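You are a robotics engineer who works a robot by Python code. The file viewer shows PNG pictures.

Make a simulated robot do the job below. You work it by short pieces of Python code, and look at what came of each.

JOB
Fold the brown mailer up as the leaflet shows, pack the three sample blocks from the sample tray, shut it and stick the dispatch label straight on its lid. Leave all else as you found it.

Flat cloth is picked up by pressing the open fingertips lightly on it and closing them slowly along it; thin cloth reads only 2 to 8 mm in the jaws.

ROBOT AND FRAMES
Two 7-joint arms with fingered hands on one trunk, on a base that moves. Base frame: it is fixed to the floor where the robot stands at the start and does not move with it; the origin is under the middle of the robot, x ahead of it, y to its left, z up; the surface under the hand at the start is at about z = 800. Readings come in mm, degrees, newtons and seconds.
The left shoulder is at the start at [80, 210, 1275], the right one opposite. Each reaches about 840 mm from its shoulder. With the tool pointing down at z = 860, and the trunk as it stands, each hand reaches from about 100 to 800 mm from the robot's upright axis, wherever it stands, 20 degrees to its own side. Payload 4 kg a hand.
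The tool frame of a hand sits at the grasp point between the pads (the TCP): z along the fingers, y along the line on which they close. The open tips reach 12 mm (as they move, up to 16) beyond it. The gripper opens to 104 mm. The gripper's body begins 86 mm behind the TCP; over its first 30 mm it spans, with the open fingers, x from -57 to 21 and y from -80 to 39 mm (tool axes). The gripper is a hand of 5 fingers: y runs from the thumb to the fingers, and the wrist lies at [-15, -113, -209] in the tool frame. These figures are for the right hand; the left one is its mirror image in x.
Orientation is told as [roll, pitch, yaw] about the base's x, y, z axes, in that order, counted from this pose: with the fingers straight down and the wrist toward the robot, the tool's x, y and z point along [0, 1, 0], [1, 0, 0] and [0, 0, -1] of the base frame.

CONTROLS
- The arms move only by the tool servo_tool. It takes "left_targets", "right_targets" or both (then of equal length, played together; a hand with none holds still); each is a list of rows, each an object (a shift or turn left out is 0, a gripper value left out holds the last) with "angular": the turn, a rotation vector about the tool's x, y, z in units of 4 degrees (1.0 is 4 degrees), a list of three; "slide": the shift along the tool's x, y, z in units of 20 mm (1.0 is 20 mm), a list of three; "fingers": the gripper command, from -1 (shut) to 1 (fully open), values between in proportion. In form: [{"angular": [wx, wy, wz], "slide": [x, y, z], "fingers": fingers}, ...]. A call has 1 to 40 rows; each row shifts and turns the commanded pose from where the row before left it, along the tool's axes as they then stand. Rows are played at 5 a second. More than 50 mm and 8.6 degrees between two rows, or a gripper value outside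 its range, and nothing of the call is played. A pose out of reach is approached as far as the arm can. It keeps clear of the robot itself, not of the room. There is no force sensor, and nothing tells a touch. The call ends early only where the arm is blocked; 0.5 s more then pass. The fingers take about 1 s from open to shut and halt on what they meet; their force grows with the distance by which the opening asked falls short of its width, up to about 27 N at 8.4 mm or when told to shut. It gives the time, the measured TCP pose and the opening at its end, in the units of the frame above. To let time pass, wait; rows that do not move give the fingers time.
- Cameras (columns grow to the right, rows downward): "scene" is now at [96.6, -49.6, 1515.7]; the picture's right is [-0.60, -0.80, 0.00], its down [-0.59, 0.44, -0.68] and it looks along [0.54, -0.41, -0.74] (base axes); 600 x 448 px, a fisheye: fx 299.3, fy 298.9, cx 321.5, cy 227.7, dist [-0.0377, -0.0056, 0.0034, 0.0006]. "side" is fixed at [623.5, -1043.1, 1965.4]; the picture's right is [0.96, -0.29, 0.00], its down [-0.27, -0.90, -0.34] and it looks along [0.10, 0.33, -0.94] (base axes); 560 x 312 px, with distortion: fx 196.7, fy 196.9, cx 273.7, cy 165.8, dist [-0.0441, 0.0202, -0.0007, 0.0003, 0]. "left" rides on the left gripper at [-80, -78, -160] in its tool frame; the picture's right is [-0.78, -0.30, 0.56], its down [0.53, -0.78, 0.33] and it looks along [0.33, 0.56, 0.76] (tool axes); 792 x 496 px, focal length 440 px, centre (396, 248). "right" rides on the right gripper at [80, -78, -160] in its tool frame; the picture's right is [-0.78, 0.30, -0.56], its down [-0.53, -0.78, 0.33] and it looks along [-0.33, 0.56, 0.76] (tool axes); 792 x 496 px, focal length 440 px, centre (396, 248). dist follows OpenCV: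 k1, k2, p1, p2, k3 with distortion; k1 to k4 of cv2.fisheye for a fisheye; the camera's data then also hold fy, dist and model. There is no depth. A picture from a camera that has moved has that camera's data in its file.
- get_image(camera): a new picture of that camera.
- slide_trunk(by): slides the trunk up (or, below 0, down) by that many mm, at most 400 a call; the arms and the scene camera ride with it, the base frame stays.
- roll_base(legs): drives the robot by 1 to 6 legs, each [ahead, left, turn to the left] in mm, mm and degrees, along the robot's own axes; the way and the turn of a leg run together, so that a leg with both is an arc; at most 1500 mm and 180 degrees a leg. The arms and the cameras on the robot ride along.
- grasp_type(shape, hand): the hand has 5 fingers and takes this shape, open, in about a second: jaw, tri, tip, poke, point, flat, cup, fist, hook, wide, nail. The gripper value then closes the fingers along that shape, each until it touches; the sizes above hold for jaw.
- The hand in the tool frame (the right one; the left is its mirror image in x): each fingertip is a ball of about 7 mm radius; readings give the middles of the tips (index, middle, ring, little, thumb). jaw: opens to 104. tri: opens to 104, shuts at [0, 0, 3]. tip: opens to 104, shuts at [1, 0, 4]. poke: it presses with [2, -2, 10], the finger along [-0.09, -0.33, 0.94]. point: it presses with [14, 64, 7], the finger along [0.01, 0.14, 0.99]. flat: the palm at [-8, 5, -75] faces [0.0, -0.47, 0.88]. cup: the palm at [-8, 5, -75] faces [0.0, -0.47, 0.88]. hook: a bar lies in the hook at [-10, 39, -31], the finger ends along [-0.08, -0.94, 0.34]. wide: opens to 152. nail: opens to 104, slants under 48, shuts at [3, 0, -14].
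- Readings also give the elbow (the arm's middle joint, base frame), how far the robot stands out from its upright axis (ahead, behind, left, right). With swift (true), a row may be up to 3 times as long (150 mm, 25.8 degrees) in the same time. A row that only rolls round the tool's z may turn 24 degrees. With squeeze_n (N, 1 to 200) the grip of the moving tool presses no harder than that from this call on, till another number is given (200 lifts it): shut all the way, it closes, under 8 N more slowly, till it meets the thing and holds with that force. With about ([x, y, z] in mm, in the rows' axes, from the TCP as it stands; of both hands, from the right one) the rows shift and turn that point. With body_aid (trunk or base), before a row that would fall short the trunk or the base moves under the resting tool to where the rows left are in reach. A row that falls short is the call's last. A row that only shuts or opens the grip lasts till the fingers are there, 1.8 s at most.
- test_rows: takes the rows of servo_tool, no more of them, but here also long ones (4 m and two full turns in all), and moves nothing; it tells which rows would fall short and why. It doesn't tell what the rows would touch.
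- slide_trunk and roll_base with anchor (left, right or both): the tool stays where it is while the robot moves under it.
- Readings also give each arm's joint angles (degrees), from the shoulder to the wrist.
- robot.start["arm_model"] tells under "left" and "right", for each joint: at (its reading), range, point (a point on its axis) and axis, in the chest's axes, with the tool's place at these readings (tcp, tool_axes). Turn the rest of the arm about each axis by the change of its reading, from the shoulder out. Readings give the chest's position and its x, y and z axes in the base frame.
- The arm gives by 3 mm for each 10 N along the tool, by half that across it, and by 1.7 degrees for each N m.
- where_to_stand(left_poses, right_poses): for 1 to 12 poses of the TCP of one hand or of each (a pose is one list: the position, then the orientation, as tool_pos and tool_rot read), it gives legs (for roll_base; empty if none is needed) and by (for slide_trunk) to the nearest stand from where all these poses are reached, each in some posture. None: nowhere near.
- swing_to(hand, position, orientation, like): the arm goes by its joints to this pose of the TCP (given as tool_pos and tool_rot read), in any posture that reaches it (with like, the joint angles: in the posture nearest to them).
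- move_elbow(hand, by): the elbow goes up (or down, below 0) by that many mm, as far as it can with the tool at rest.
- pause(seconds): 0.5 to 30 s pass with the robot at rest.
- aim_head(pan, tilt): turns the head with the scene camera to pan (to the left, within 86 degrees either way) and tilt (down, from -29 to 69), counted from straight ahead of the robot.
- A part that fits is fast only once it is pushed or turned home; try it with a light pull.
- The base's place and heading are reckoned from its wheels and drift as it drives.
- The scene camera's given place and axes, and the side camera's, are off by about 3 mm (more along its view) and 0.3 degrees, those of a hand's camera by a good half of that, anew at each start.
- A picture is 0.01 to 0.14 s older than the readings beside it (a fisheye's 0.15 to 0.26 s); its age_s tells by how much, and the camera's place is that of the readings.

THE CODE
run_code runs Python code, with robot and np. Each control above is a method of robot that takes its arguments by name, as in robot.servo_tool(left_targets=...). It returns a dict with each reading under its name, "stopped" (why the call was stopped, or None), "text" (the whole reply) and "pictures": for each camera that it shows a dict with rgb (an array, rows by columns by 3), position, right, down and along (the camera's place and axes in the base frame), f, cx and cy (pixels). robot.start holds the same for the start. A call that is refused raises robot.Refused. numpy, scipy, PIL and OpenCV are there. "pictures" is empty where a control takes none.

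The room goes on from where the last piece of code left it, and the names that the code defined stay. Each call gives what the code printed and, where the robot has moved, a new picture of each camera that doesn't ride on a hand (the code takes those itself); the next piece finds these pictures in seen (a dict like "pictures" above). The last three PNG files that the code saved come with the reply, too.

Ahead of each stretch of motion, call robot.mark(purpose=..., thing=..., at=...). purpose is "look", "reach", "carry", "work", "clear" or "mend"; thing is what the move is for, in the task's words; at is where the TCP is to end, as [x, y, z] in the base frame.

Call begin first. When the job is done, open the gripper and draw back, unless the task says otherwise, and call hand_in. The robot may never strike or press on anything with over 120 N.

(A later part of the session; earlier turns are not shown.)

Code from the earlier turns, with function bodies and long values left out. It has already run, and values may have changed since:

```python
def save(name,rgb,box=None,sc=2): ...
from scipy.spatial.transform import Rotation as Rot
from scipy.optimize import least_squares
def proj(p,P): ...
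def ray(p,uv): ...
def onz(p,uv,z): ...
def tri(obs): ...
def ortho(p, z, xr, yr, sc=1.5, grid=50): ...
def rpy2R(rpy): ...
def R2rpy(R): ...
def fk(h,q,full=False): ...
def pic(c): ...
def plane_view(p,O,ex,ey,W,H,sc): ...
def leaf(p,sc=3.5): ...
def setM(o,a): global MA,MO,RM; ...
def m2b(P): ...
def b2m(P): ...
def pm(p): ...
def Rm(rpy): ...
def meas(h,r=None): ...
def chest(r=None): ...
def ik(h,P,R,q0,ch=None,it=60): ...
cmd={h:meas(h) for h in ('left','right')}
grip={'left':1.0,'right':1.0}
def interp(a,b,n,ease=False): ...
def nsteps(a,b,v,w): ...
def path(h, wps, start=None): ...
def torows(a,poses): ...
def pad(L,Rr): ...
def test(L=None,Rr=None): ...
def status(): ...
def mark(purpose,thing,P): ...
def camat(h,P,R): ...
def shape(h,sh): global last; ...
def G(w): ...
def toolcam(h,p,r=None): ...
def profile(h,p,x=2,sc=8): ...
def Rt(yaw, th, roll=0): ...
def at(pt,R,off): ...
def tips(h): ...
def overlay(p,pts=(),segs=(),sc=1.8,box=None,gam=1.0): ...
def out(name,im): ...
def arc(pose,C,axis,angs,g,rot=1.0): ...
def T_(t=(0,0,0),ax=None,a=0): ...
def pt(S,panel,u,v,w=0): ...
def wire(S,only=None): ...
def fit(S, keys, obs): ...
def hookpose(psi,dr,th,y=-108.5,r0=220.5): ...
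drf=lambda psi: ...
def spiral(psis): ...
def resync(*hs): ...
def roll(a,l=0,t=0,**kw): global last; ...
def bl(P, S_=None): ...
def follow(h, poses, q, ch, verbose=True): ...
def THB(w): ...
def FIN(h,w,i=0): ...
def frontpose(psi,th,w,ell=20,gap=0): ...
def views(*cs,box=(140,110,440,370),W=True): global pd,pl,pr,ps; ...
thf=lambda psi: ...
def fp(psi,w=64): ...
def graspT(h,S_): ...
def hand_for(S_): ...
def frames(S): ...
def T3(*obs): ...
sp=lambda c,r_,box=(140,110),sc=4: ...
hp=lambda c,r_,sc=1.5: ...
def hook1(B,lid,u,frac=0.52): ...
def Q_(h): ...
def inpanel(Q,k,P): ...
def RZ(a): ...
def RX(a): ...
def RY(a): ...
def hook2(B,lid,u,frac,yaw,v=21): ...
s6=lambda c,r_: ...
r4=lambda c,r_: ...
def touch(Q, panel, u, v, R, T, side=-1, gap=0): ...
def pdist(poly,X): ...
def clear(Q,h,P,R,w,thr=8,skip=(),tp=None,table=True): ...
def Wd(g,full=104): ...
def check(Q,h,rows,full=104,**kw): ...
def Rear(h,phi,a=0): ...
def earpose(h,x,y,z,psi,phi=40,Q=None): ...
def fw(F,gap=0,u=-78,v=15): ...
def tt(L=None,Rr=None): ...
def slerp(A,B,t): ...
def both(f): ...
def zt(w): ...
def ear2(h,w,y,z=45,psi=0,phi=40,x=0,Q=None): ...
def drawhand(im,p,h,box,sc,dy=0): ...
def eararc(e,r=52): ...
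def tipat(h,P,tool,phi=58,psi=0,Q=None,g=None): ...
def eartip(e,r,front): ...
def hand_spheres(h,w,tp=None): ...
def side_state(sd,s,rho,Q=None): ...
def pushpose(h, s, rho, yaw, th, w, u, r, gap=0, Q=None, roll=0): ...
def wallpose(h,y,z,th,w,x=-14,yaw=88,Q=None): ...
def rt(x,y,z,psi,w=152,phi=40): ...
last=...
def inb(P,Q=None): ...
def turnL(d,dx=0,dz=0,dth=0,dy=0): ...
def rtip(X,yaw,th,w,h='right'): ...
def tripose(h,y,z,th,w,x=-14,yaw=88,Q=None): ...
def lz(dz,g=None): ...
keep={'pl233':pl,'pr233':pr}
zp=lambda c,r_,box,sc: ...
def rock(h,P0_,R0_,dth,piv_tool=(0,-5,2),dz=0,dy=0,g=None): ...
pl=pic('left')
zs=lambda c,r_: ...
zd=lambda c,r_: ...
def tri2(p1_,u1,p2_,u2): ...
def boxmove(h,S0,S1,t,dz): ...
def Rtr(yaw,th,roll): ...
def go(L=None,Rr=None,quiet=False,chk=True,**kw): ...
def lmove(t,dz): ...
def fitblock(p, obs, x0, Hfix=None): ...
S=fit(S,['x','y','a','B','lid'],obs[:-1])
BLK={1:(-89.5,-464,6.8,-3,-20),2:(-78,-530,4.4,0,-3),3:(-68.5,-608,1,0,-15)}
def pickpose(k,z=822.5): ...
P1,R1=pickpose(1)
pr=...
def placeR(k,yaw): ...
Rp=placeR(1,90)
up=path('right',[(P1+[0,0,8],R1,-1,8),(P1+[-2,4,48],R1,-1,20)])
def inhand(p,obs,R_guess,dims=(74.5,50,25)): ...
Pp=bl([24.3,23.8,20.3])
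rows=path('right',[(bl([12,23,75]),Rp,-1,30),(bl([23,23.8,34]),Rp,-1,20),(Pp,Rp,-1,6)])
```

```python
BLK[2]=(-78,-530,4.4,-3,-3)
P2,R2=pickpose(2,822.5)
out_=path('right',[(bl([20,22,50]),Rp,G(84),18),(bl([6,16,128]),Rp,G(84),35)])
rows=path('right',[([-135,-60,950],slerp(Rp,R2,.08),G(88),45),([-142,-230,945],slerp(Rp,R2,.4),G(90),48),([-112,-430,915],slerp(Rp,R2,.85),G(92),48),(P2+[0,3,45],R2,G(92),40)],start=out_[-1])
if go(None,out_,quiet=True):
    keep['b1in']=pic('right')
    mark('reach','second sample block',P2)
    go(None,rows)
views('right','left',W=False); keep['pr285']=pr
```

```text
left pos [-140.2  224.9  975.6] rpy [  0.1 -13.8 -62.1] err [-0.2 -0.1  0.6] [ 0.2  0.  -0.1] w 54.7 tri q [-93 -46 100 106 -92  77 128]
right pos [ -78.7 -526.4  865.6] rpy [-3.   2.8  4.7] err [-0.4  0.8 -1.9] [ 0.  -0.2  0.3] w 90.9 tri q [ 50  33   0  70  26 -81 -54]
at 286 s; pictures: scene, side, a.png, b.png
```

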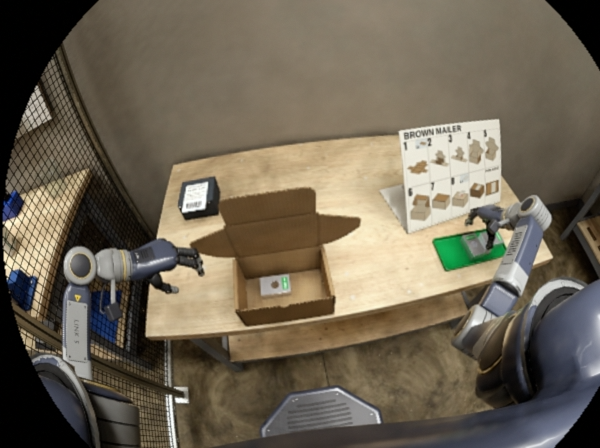

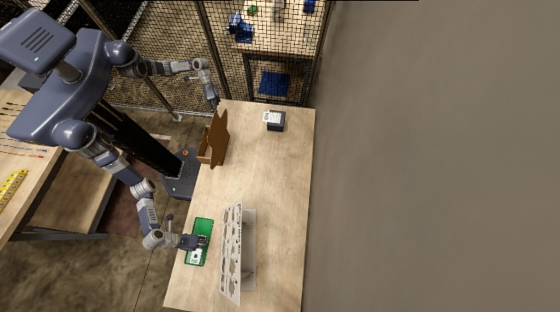

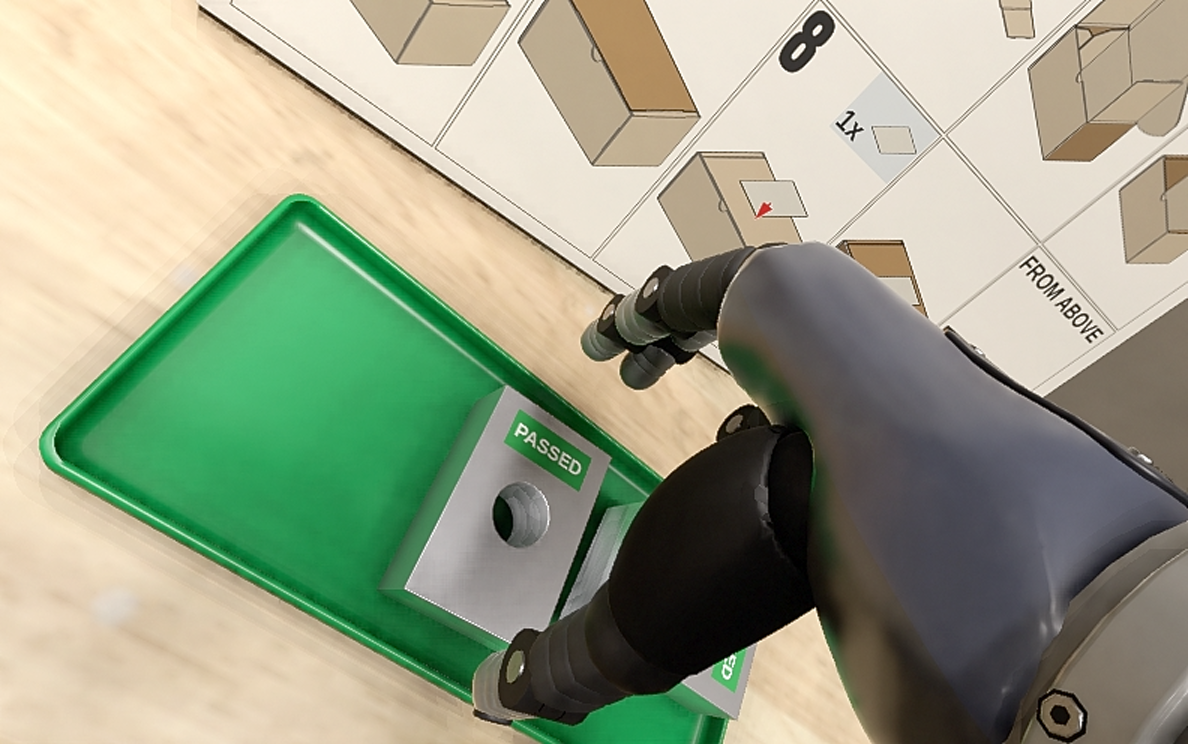

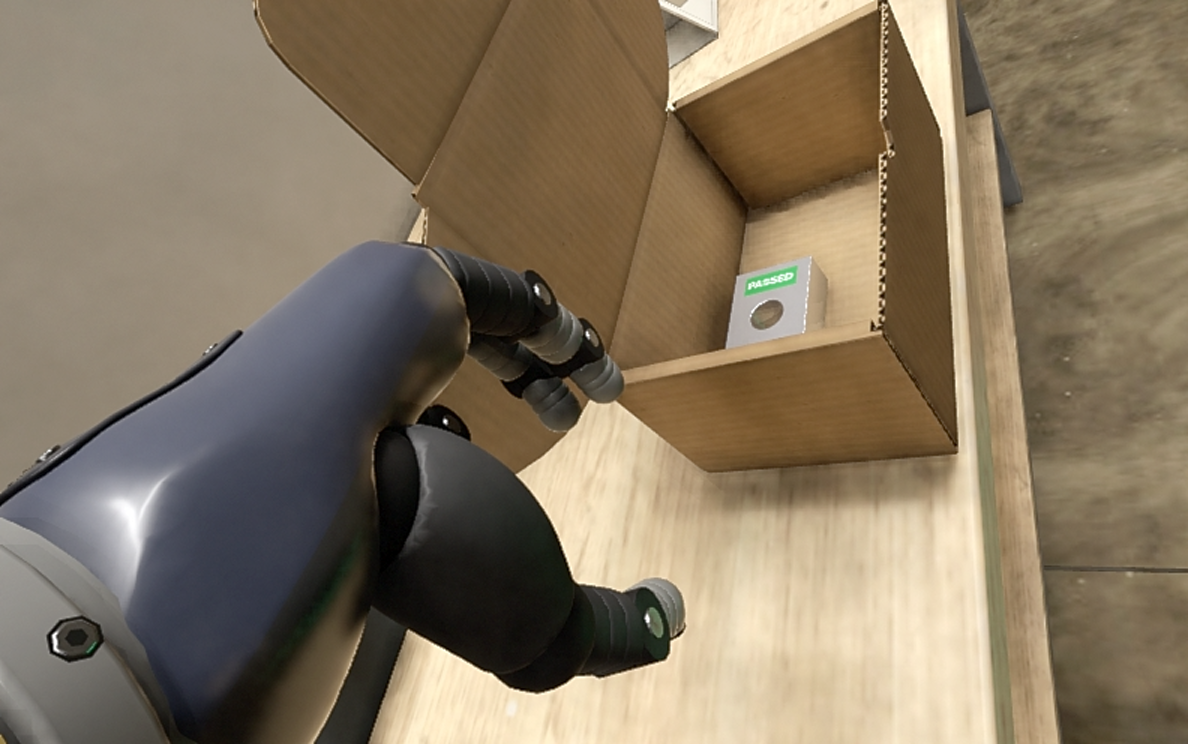

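```python
b2=fitblock(pr,[((1,1,1),hp(507,385)),((1,-1,1),hp(611,456)),((-1,1,1),hp(404,588)),((-1,1,0),hp(380,589)),((0,0,1),hp(521,514))],[-78,-530,5,75,50,828],Hfix=(828,74.5,50))
print('b1 in box',[inb(onz(pm(pl),hp(*c_),828.5))[0].round(1) for c_ in [(738,275),(811,256),(766,314)]])
BLK[2]=(float(b2[0]),float(b2[1])+1,float(b2[2]),-3,-3)
P2,R2=pickpose(2,823)
rows=path('right',[(P2+[0,0,10],R2,G(90),18),(P2,R2,G(90),8)])
ok=abs(b2[0]+78)<5 and abs(b2[1]+530)<5 and go(None,rows,quiet=True) and go(None,[(P2,R2,-1)])
if ok:
    keep['b2grip']=pic('right')
    Rp=placeR(2,90)
    mark('carry','second sample block',bl([-28,24,21]))
    rows=path('right',[(P2+[0,0,8],R2,-1,8),(P2+[-2,6,48],R2,-1,20),([-125,-370,935],slerp(R2,Rp,.3),-1,45),([-150,-180,958],slerp(R2,Rp,.78),-1,45),([-148,0,955],Rp,-1,40),(bl([-24,22,138]),Rp,-1,25)])
    go(None,rows)
views('left','right',W=False)
```

```text
[ -78.6 -528.     4.5   74.1   49.5  827.8] [-0.1 -0.3  0.1  0.2  1.1  0.  -1.5  0.1  0.4 -0.2 -0.5 -0.4 -0.5]
b1 in box [array([ 47.9, -16.2,  26.5]), array([ -0.9, -14.9,  26.5]), array([24.4, 21.2, 26.5])]
left pos [-140.1  224.8  975.6] rpy [  0.3 -13.9 -62.2] err [-0.1 -0.2  0.6] [ 0.2 -0.2 -0.1] w 54.7 tri q [-93 -46 100 106 -92  77 128]
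right pos [ -76.2 -526.   825.8] rpy [-2.9  2.   4.3] err [2.7 1.3 2.8] [ 0.2 -1.  -0.2] w 68.3 tri q [ 50  31   0  65  27 -73 -57]
left pos [-139.5  226.7  974.3] rpy [  0.3 -13.9 -62.2] err [ 0.5  1.7 -0.7] [ 0.2 -0.2 -0.1] w 54.7 tri q [-93 -46 100 106 -91  77 128]
right pos [-146.7   47.3  942.1] rpy [-2.9  3.  90. ] err [0.3 0.9 2.1] [-0.   0.1 -0.1] w 63.1 tri q [  0  30 -33  97  42 -96 -44]
at 294 s; pictures: scene, side, a.png, b.png
```

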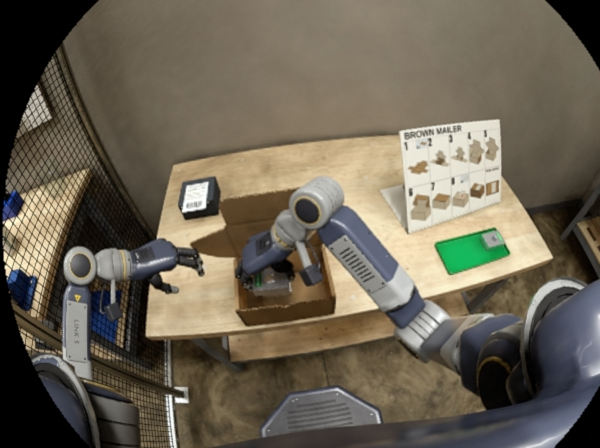

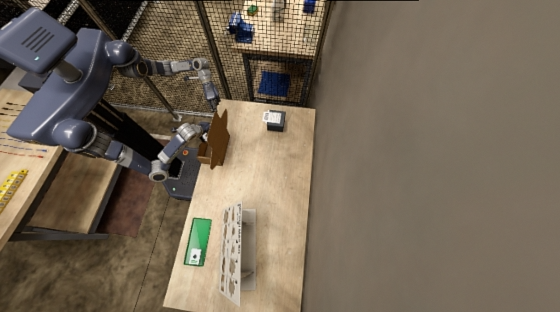

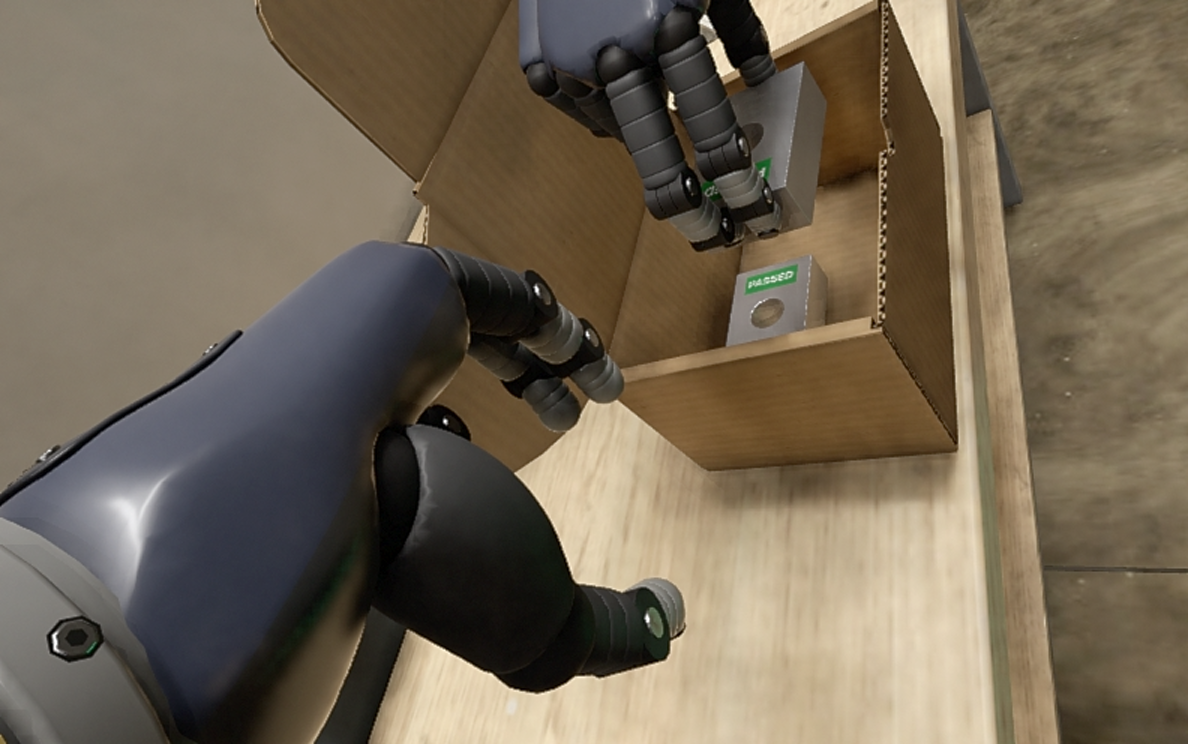

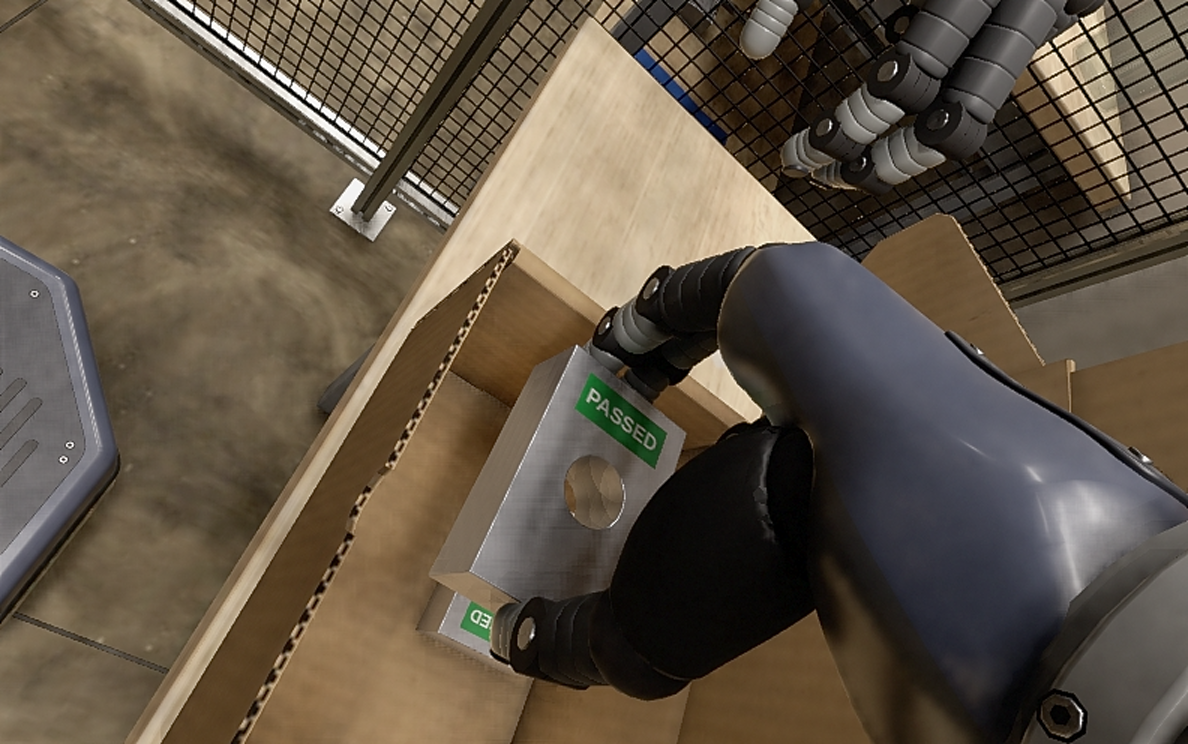

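```python
off2,C2=inhand(pr,[((1,1,1),hp(578,344)),((1,-1,1),hp(686,433)),((-1,1,1),hp(470,570)),((1,1,-1),hp(537,367)),((-1,1,-1),hp(429,575)),((0,0,1),hp(595,492))],RZ(90))
print('b1',inb(onz(pm(pr),hp(437,631),828.5)).round(1),inb(onz(pm(pr),hp(417,629),803.5)).round(1), inb(T3((pr,hp(437,631)),(pl,hp(811,256)))[0]).round(1))
print('corner',inb(onz(pm(pr),hp(447,370),803.5)).round(1),inb(onz(pm(pr),hp(514,243),904.5)).round(1),inb(onz(pm(pr),hp(525,706),803.5)).round(1))
```

```text
centre-TCP [  2.6   2.7 -10.6] rot [-0.7  0.9 -1.8] lowest -23.9 res [-0.1  0.6  1.   0.4  0.1  0.3 -1.3 -0.1  0.1 -0.8  0.2 -0.2]
b1 [[ -1.4 -11.7  26.5]] [[ -0.2 -11.4   1.5]] [[ -0.9 -11.7  26.7]]
corner [[-44.3 101.5   1.5]] [[-68.5 111.2 102.5]] [[ 64.6 -21.2   1.5]]
at 294 s; pictures: none, as the robot has not moved
```

```python
Rp=placeR(2,91.6); Pp=bl([-32.4,21.2,22.8])
rows=path('right',[(bl([-30,21.5,75]),Rp,-1,30),(bl([-32.4,21.2,36]),Rp,-1,20),(Pp,Rp,-1,6)])
mark('carry','second sample block',Pp)
if go(None,rows):
    mark('clear','second sample block',bl([-24,16,130]))
    go(None,[(Pp,Rp,G(84))],quiet=True)
    out_=path('right',[(bl([-31,20,52]),Rp,G(84),18),(bl([-24,16,128]),Rp,G(84),35)])
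    BLK[3]=(-68.5,-607,1,0,-15); P3,R3=pickpose(3,822)
    rows=path('right',[([-150,-60,950],slerp(Rp,R3,.08),G(80),45),([-150,-240,945],slerp(Rp,R3,.38),G(76),48),([-112,-470,915],slerp(Rp,R3,.82),G(72),48),(P3+[0,6,48],R3,G(72),40)],start=out_[-1])
    if go(None,out_,quiet=True):
        keep['b2in']=pic('right')
        mark('reach','third sample block',P3)
        go(None,rows)
views('right','left',W=False); keep['pr300']=pr; out('c.png',overlay(keep['b2in'],sc=1.5))
```

```text
left pos [-139.6  226.5  974.3] rpy [  0.3 -13.9 -62.2] err [ 0.4  1.5 -0.7] [ 0.2 -0.2 -0.1] w 54.7 tri q [-93 -46 100 106 -91  77 128]
right pos [-155.8   46.9  825.7] rpy [-3.1  2.8 91.6] err [-0.3  1.3  0.9] [ 0.2 -0.1 -0.1] w 64.8 tri q [  2  18 -35  86  38 -80 -58]
left pos [-139.6  224.5  974.5] rpy [  0.3 -13.7 -62.1] err [ 0.4 -0.5 -0.5] [ 0.4 -0.1 -0. ] w 54.7 tri q [-93 -46 100 106 -92  77 127]
right pos [ -67.9 -600.7  869. ] rpy [-14.8  -0.2   1. ] err [ 1. -0. -1.] [ 0.2 -0.2  0. ] w 74.3 tri q [ 51  36   1  65  22 -68 -60]
at 304 s; pictures: scene, side, a.png, b.png, c.png
```

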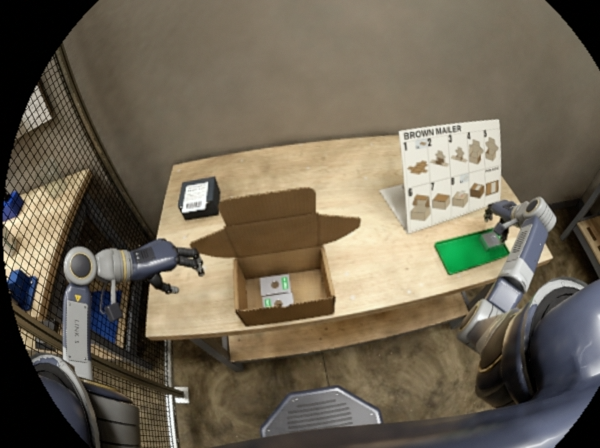

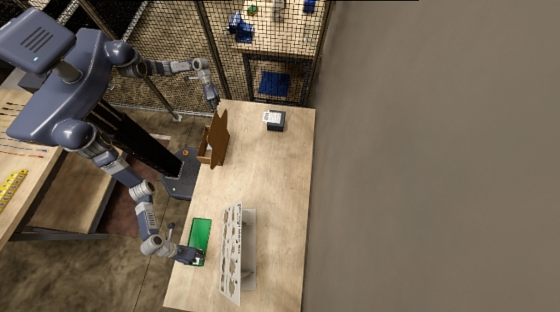

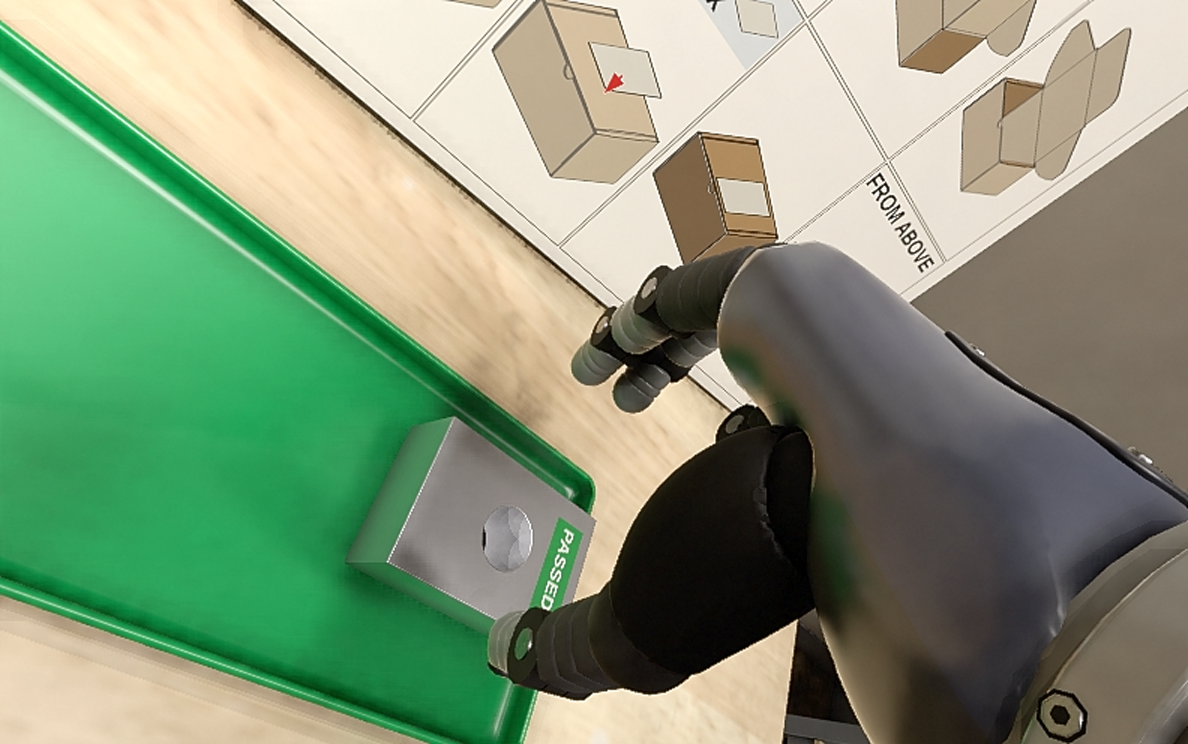

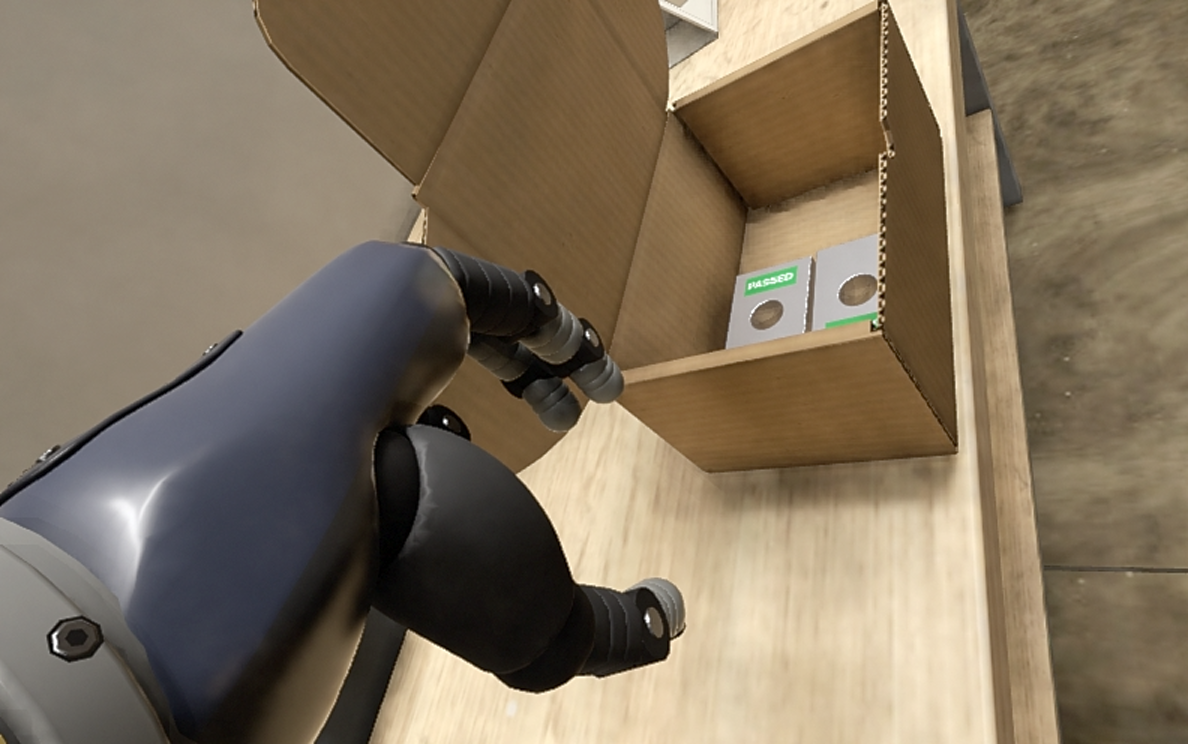

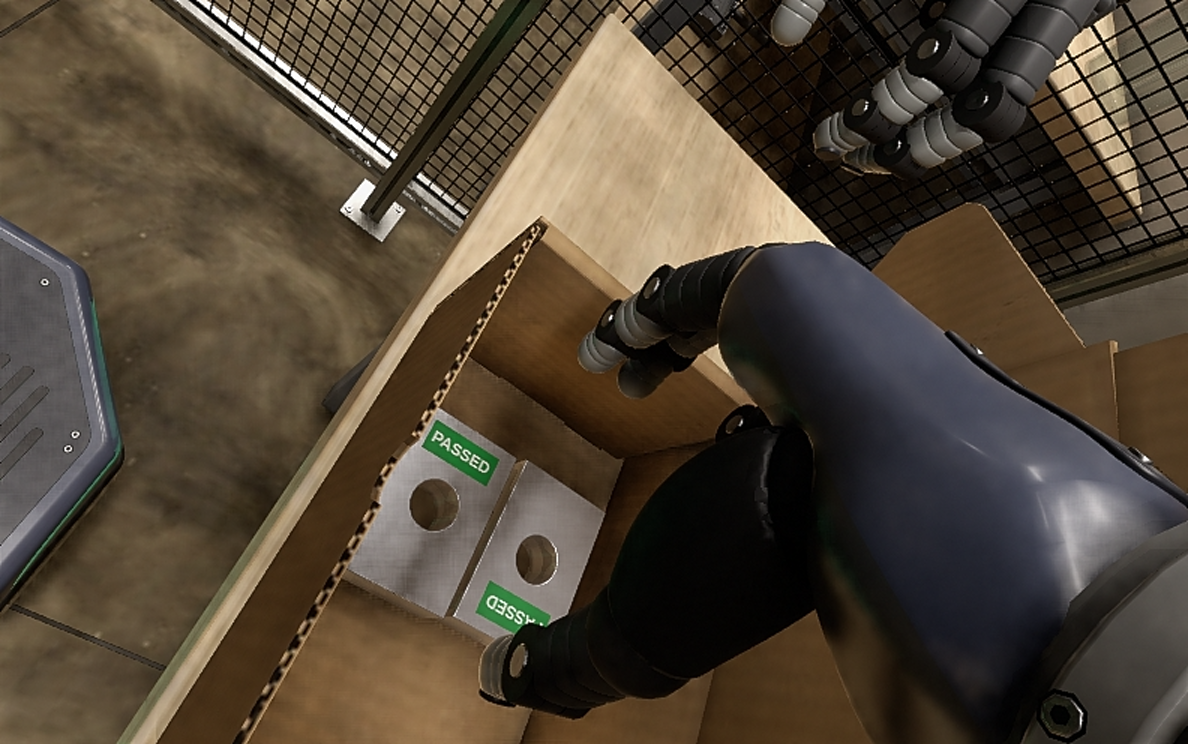

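```python
b3=fitblock(pr,[((1,1,1),hp(455,417)),((1,-1,1),hp(595,520)),((-1,1,1),hp(386,563)),((1,1,0),hp(414,428)),((-1,1,0),hp(346,563)),((0,0,1),hp(508,539))],[-68,-607,1,50,75,828],Hfix=(828,50,74.5))
print('in box',[inb(onz(pm(keep['b2in']),hp(*c_),828.5))[0].round(1) for c_ in [(445,614),(454,616),(516,461),(524,461),(604,512)]])
BLK[3]=(float(b3[0]),float(b3[1]),float(b3[2]),-3,-15)
P3,R3=pickpose(3,821.5)
rows=path('right',[(P3+[0,0,10],R3,G(68),20),(P3,R3,G(68),8)])
ok=abs(b3[0]+68)<6 and abs(b3[1]+607)<7 and go(None,rows,quiet=True) and go(None,[(P3,R3,-1)])
if ok:
    keep['b3grip']=pic('right')
    Rp=placeR(3,0)
    mark('carry','third sample block',bl([-4,-53,21]))
    rows=path('right',[(P3+[0,0,8],R3,-1,8),(P3+[-2,8,48],R3,-1,20),([-125,-400,935],slerp(R3,Rp,.5),-1,45),([-150,-200,955],Rp,-1,48),([-146,-70,952],Rp,-1,40),(bl([-12,-53,136]),Rp,-1,25)])
    go(None,rows)
views('left','right',W=True)
```

```text
[ -75.1 -612.4    2.9   49.7   73.7  827.7] [ 0.4 -0.   0.7  0.4  1.1  0.2 -0.8 -0.6 -0.9  0.1 -0.3 -0.2 -0.8 -0.3
 -0.8]
in box [array([ -5.7, -13.2,  26.5]), array([ -1.8, -12.3,  26.5]), array([-6.7, 57.7, 26.5]), array([-3.2, 59.9, 26.5]), array([46.1, 61.3, 26.5])]
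at 304 s; pictures: a.png, b.png
```

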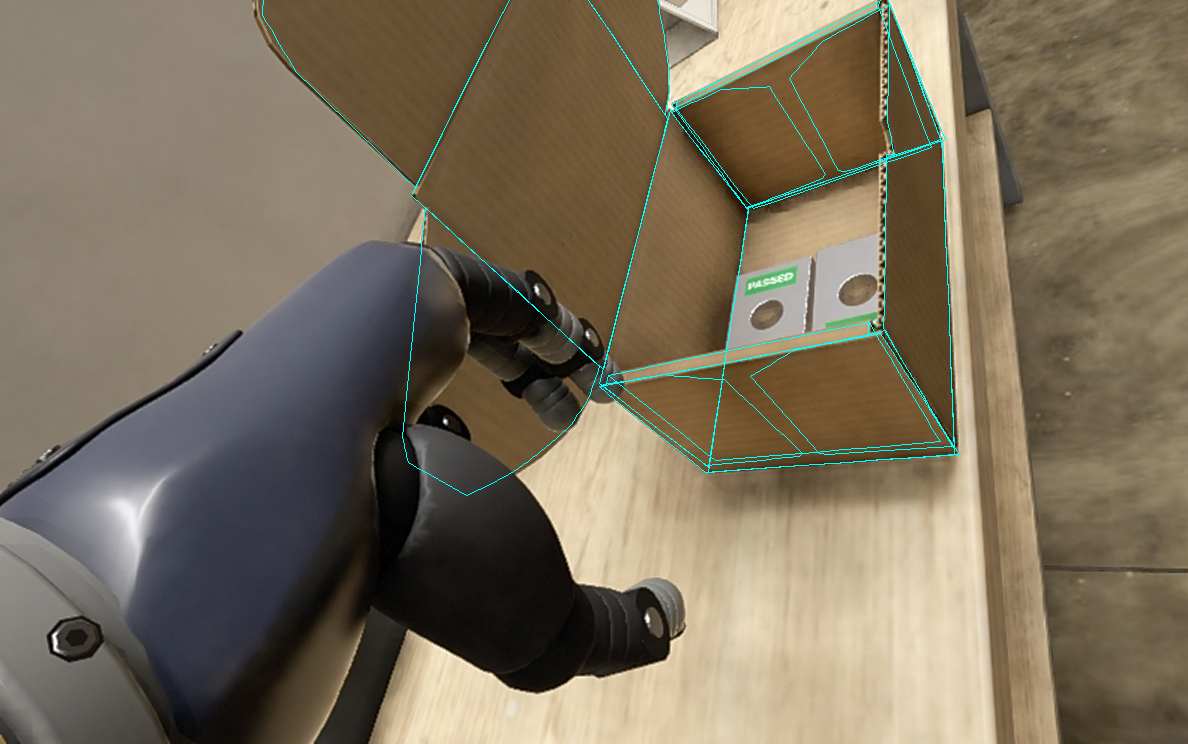

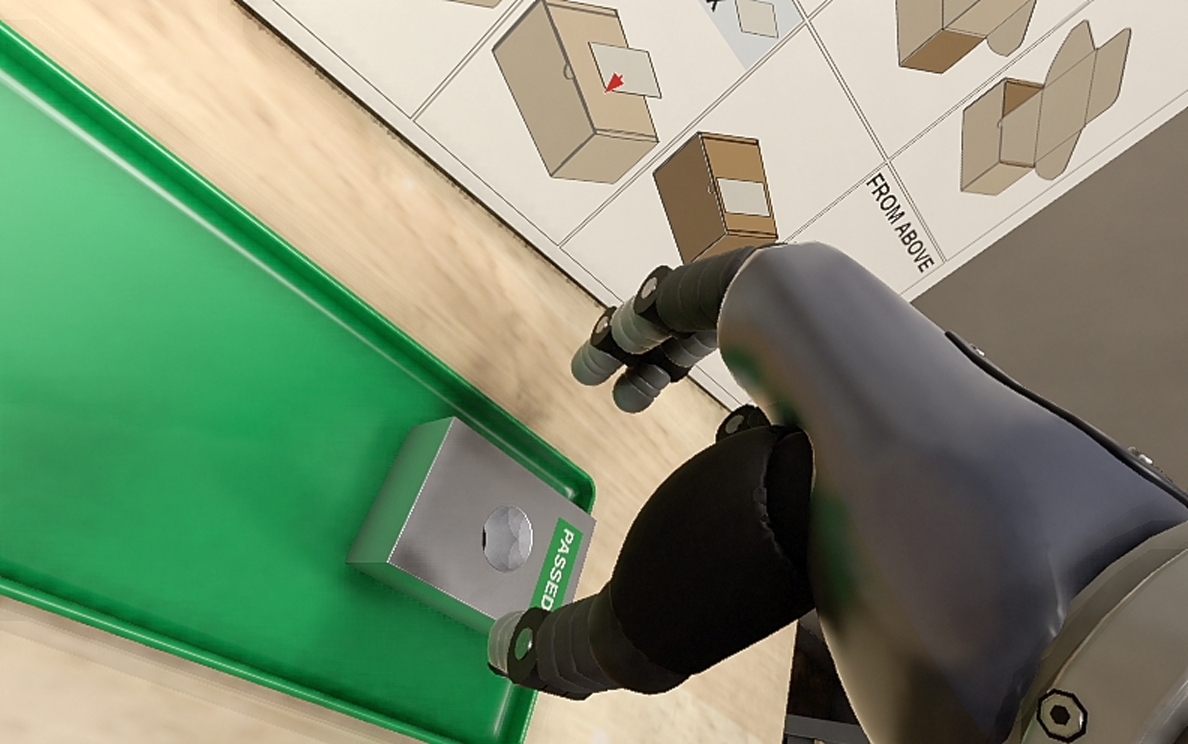

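```python
print(BLK,P3,S)
print(cmd,grip)
views('right','left')
```

```text
{1: (-89.5, -464, 6.8, -3, -20), 2: (-78.57944952061364, -527.0497988109607, 4.533539678857798, -3, -3), 3: (-75.14963584373206, -612.4480343620686, 2.8879451582496842, -3, -15)} [ -75.43729059 -612.06492239  821.5       ] {'x': -123, 'y': 24.461104304515793, 'a': 0.1037609734051765, 'z': 802, 'F': 88.66410209408873, 'B': 87.96275168040329, 'lid': 4.99213011317571, 'tuck': 2, 'dL': 0, 'dR': 0, 'eFL': 90, 'eFR': 90, 'eBL': 90, 'eBR': 90, 'sL': 90, 'sR': 90, 'tL': 90, 'tR': 90, 'rL': 90, 'rR': 90, 'p': 0, 'q': 0}
{'left': (array([-140.,  225.,  975.]), array([[ 8.82947593e-01,  4.55526251e-01,  1.13575450e-01],
       [ 4.69471563e-01, -8.56720276e-01, -2.13604355e-01],
       [-2.96838633e-18,  2.41921896e-01, -9.70295726e-01]])), 'right': (array([ -68.91355105, -600.62366112,  870.        ]), array([[-1.68577301e-02,  9.99847695e-01,  4.51701517e-03],
       [ 9.65778711e-01,  1.74524064e-02, -2.58779626e-01],
       [-2.58819045e-01, -2.61414627e-17, -9.65925826e-01]]))} {'left': np.float64(0.07692307692307687), 'right': np.float64(0.3846153846153846)}
at 304 s; pictures: a.png, b.png
```

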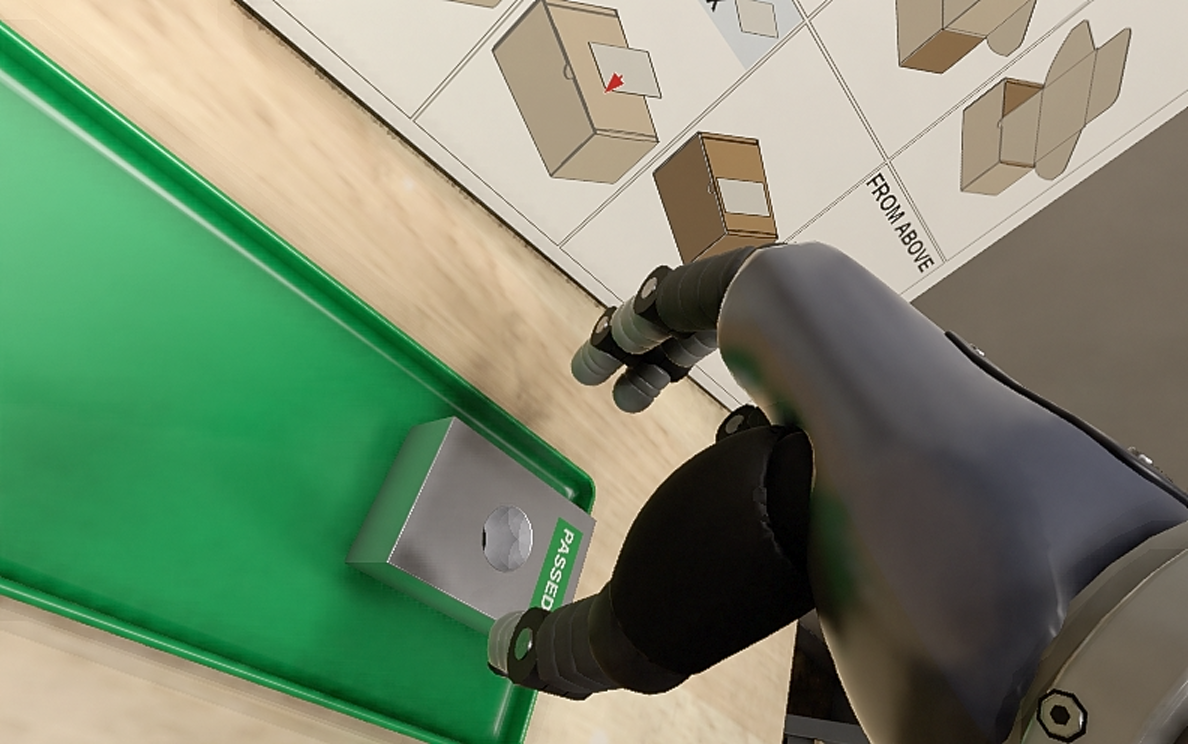

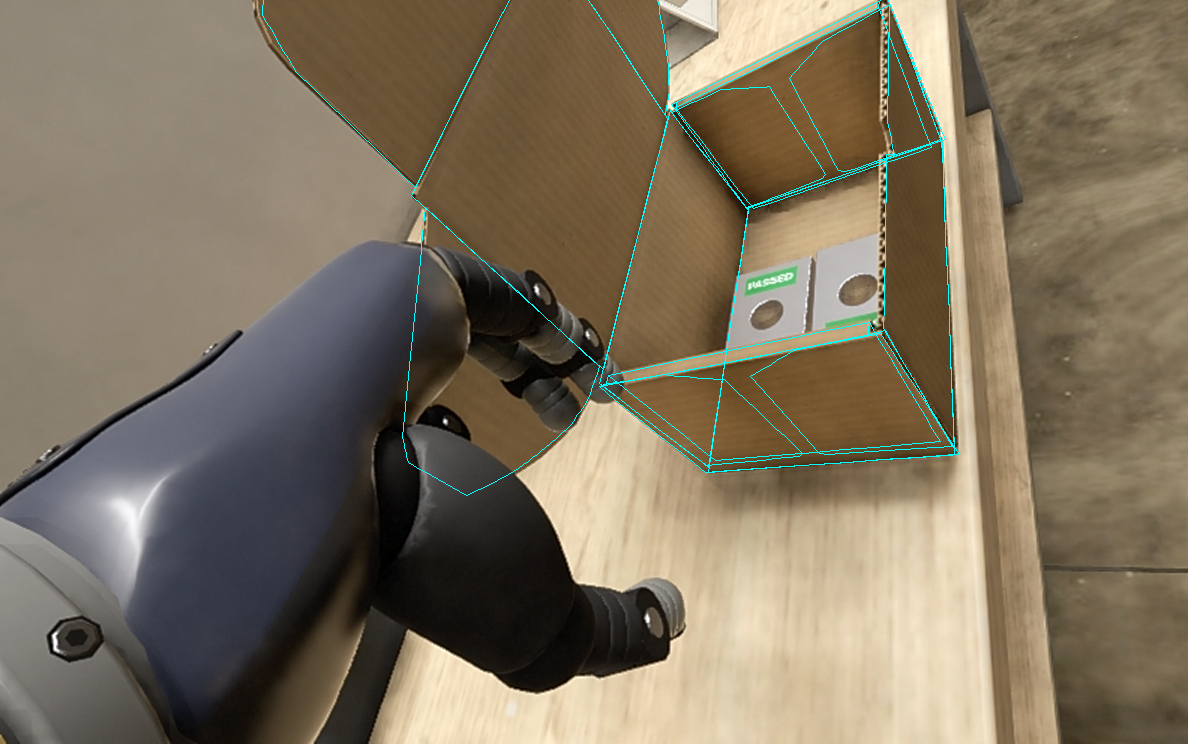

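```python
x,y,a,th,ro=BLK[3]
c=lambda sx,sy,z: np.array([x,y,0])+RZ(a)@[sx*25,sy*37.25,0]+[0,0,z]
segs=[]
for z in (803.5,828):
    q=[c(-1,-1,z),c(1,-1,z),c(1,1,z),c(-1,1,z)]
    segs+=[(q[i],q[(i+1)%4]) for i in range(4)]
out('a.png',overlay(pr,segs=segs,sc=1.5,gam=0.8))
print(P3,R3.round(3))
Rp=placeR(3,0)
rows=path('right',[(P3+[0,0,10],R3,G(68),20),(P3,R3,G(68),8)])
print(tt(None,rows))
print(bl([-12,-53,136]))
```

```text
[ -75.43729059 -612.06492239  821.5       ] [[-0.062  0.997 -0.037]
 [ 0.964  0.05  -0.261]
 [-0.258 -0.052 -0.965]]
every row is in reach
[-134.90399893  -28.56054042  938.        ]
at 304 s; pictures: scene, side, a.png
```

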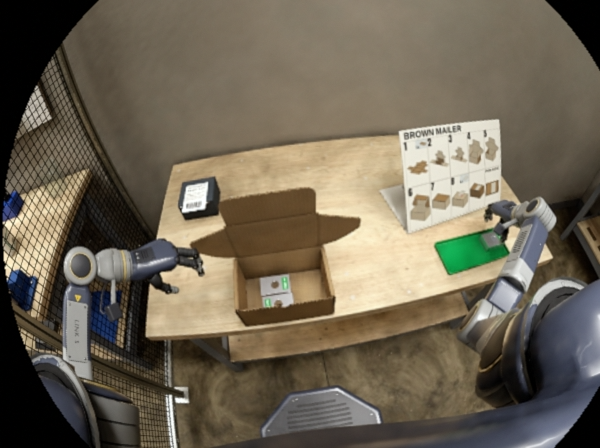

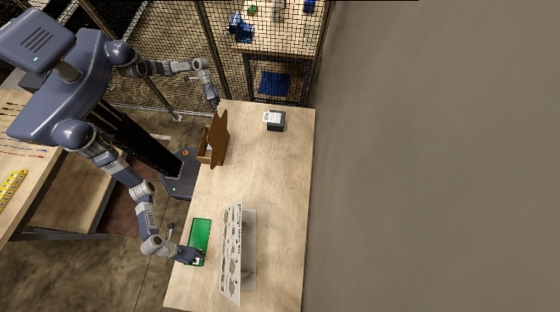

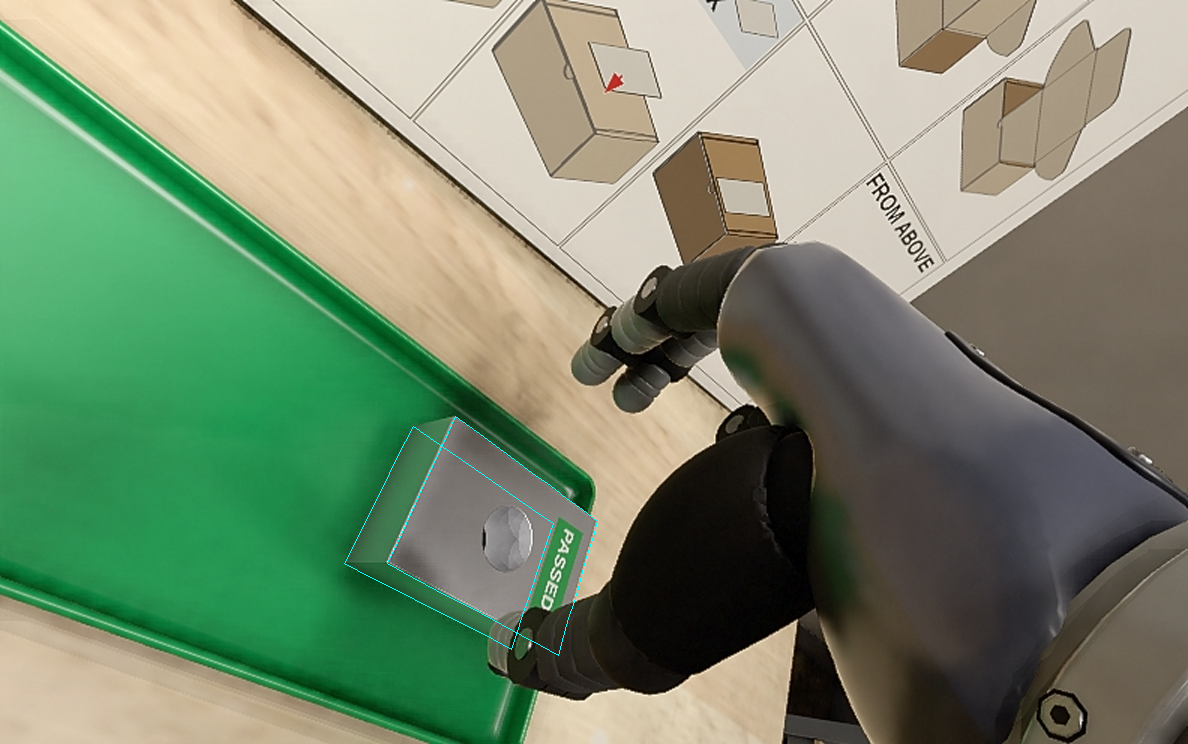

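```python
mark('reach','third sample block',P3)
rows=path('right',[(P3+[0,0,10],R3,G(68),20),(P3,R3,G(68),8)])+[(P3,R3,-1)]
ok=go(None,rows,squeeze_n=200)
print(last.get('right_opening',None), last['text'][:600])
views('right')
```

```text
left pos [-139.5  224.3  974.6] rpy [  0.3 -13.7 -62.1] err [ 0.5 -0.7 -0.4] [ 0.4 -0.1 -0. ] w 54.7 tri q [-93 -46 100 106 -92  77 127]
right pos [ -76.1 -611.2  820. ] rpy [-14.5   2.8   3.1] err [-0.7  0.9 -1.5] [ 0.5 -0.2  0.2] w 40.8 tri q [ 53  38   0  54  23 -62 -66]
None time: 306.5
left_tool_pos: [481.1, -225.3, 974.6]
left_tool_rot: [0.3, -13.7, -86.6]
left_grip_width: 54.7
left_shape: tri
left_fingertips: [[-8.9, 34.5, 4.3], [8.5, 35.9, 4.2], [25.7, -7.0, -55.8], [36.6, -7.8, -62.3], [1.0, -36.1, 3.4]]
left_joint angles: [-92.8, -46.0, 100.2, 106.4, -91.5, 76.9, 127.4]
left_elbow: [256.5, 97.4, 1042.4]
right_tool_pos: [192.3, -1011.9, 820.0]
right_tool_rot: [-14.5, 2.8, -21.4]
right_grip_width: 40.8
right_shape: tri
right_fingertips: [[8.2, 29.1, 3.8], [-8.5, 28.4, 2.7], [-25.8, -7.4, -60.2], [-36.8, -6.5, -67.7], [-0.1, -29.7, 2.7]]
right_joint angles: [52
at 307 s; pictures: scene, side, a.png
```

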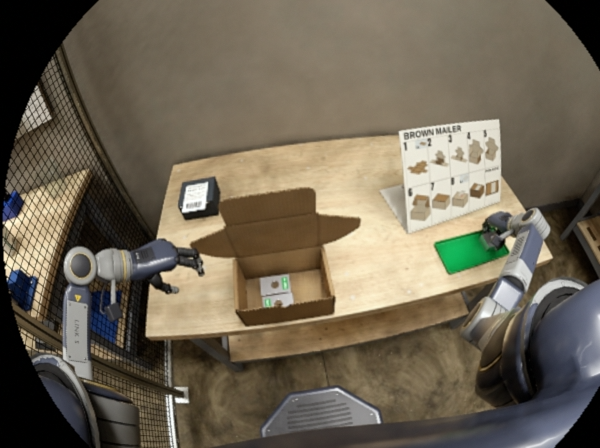

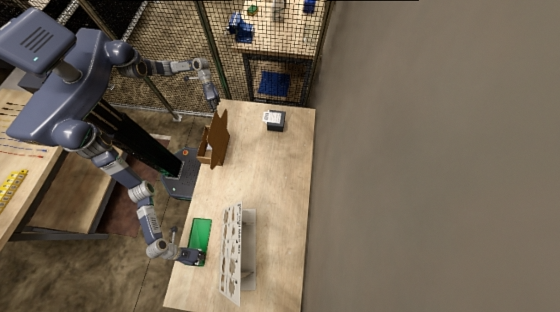

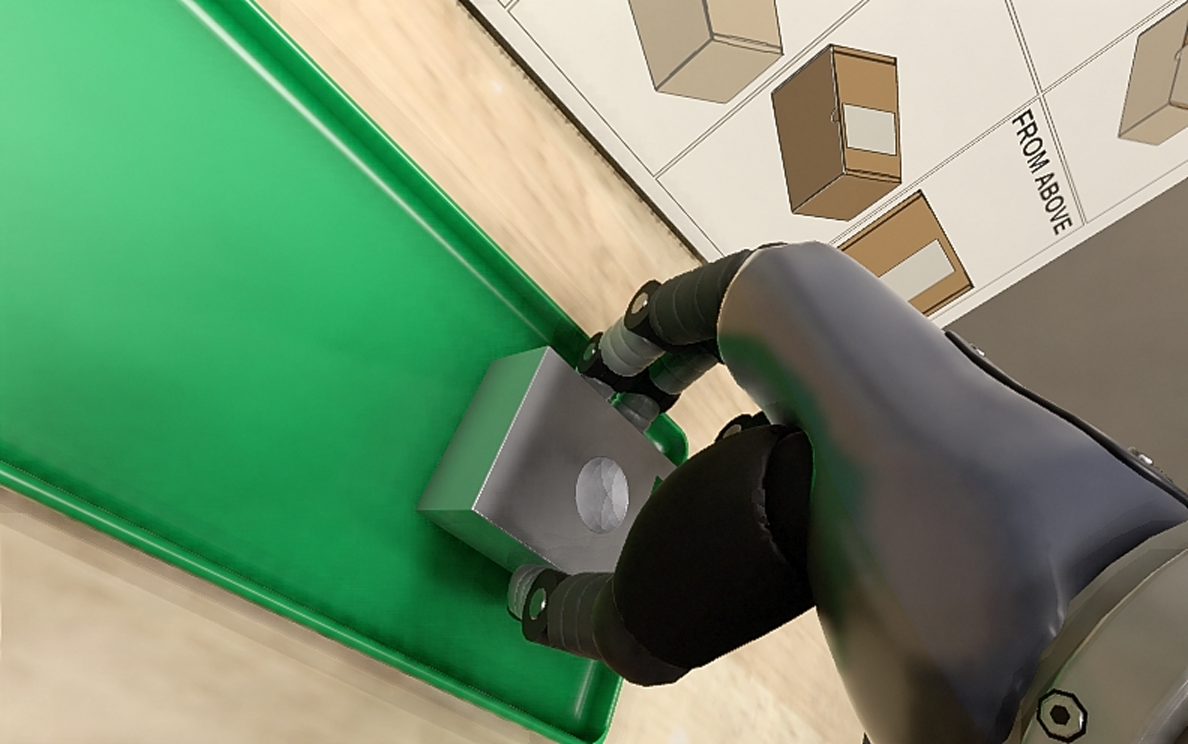

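```python
Rp=placeR(3,0); Pt=bl([-12,-53,136])
mark('carry','third sample block',bl([-4,-54,20]))
rows=path('right',[(P3+[0,0,8],R3,-1,8),(P3+[-2,8,48],R3,-1,20),((-125,-400,935),slerp(R3,Rp,0.5),-1,40),((-150,-200,955),Rp,-1,40),((-146,-70,952),Rp,-1,35),(Pt,Rp,-1,20)])
ok=go(None,rows)
views('right','left')
```

```text
left pos [-141.1  225.6  976.1] rpy [  0.2 -13.9 -62.1] err [-1.1  0.6  1.1] [ 0.2 -0.1 -0.1] w 54.7 tri q [-93 -46 100 106 -92  77 128]
right pos [-134.6  -28.4  937.9] rpy [-14.8   2.8   0.3] err [ 0.3  0.1 -0.1] [ 0.2 -0.2  0.2] w 38.9 tri q [ -11   23  -40  106  -21 -109   36]
at 312 s; pictures: scene, side, a.png, b.png
```

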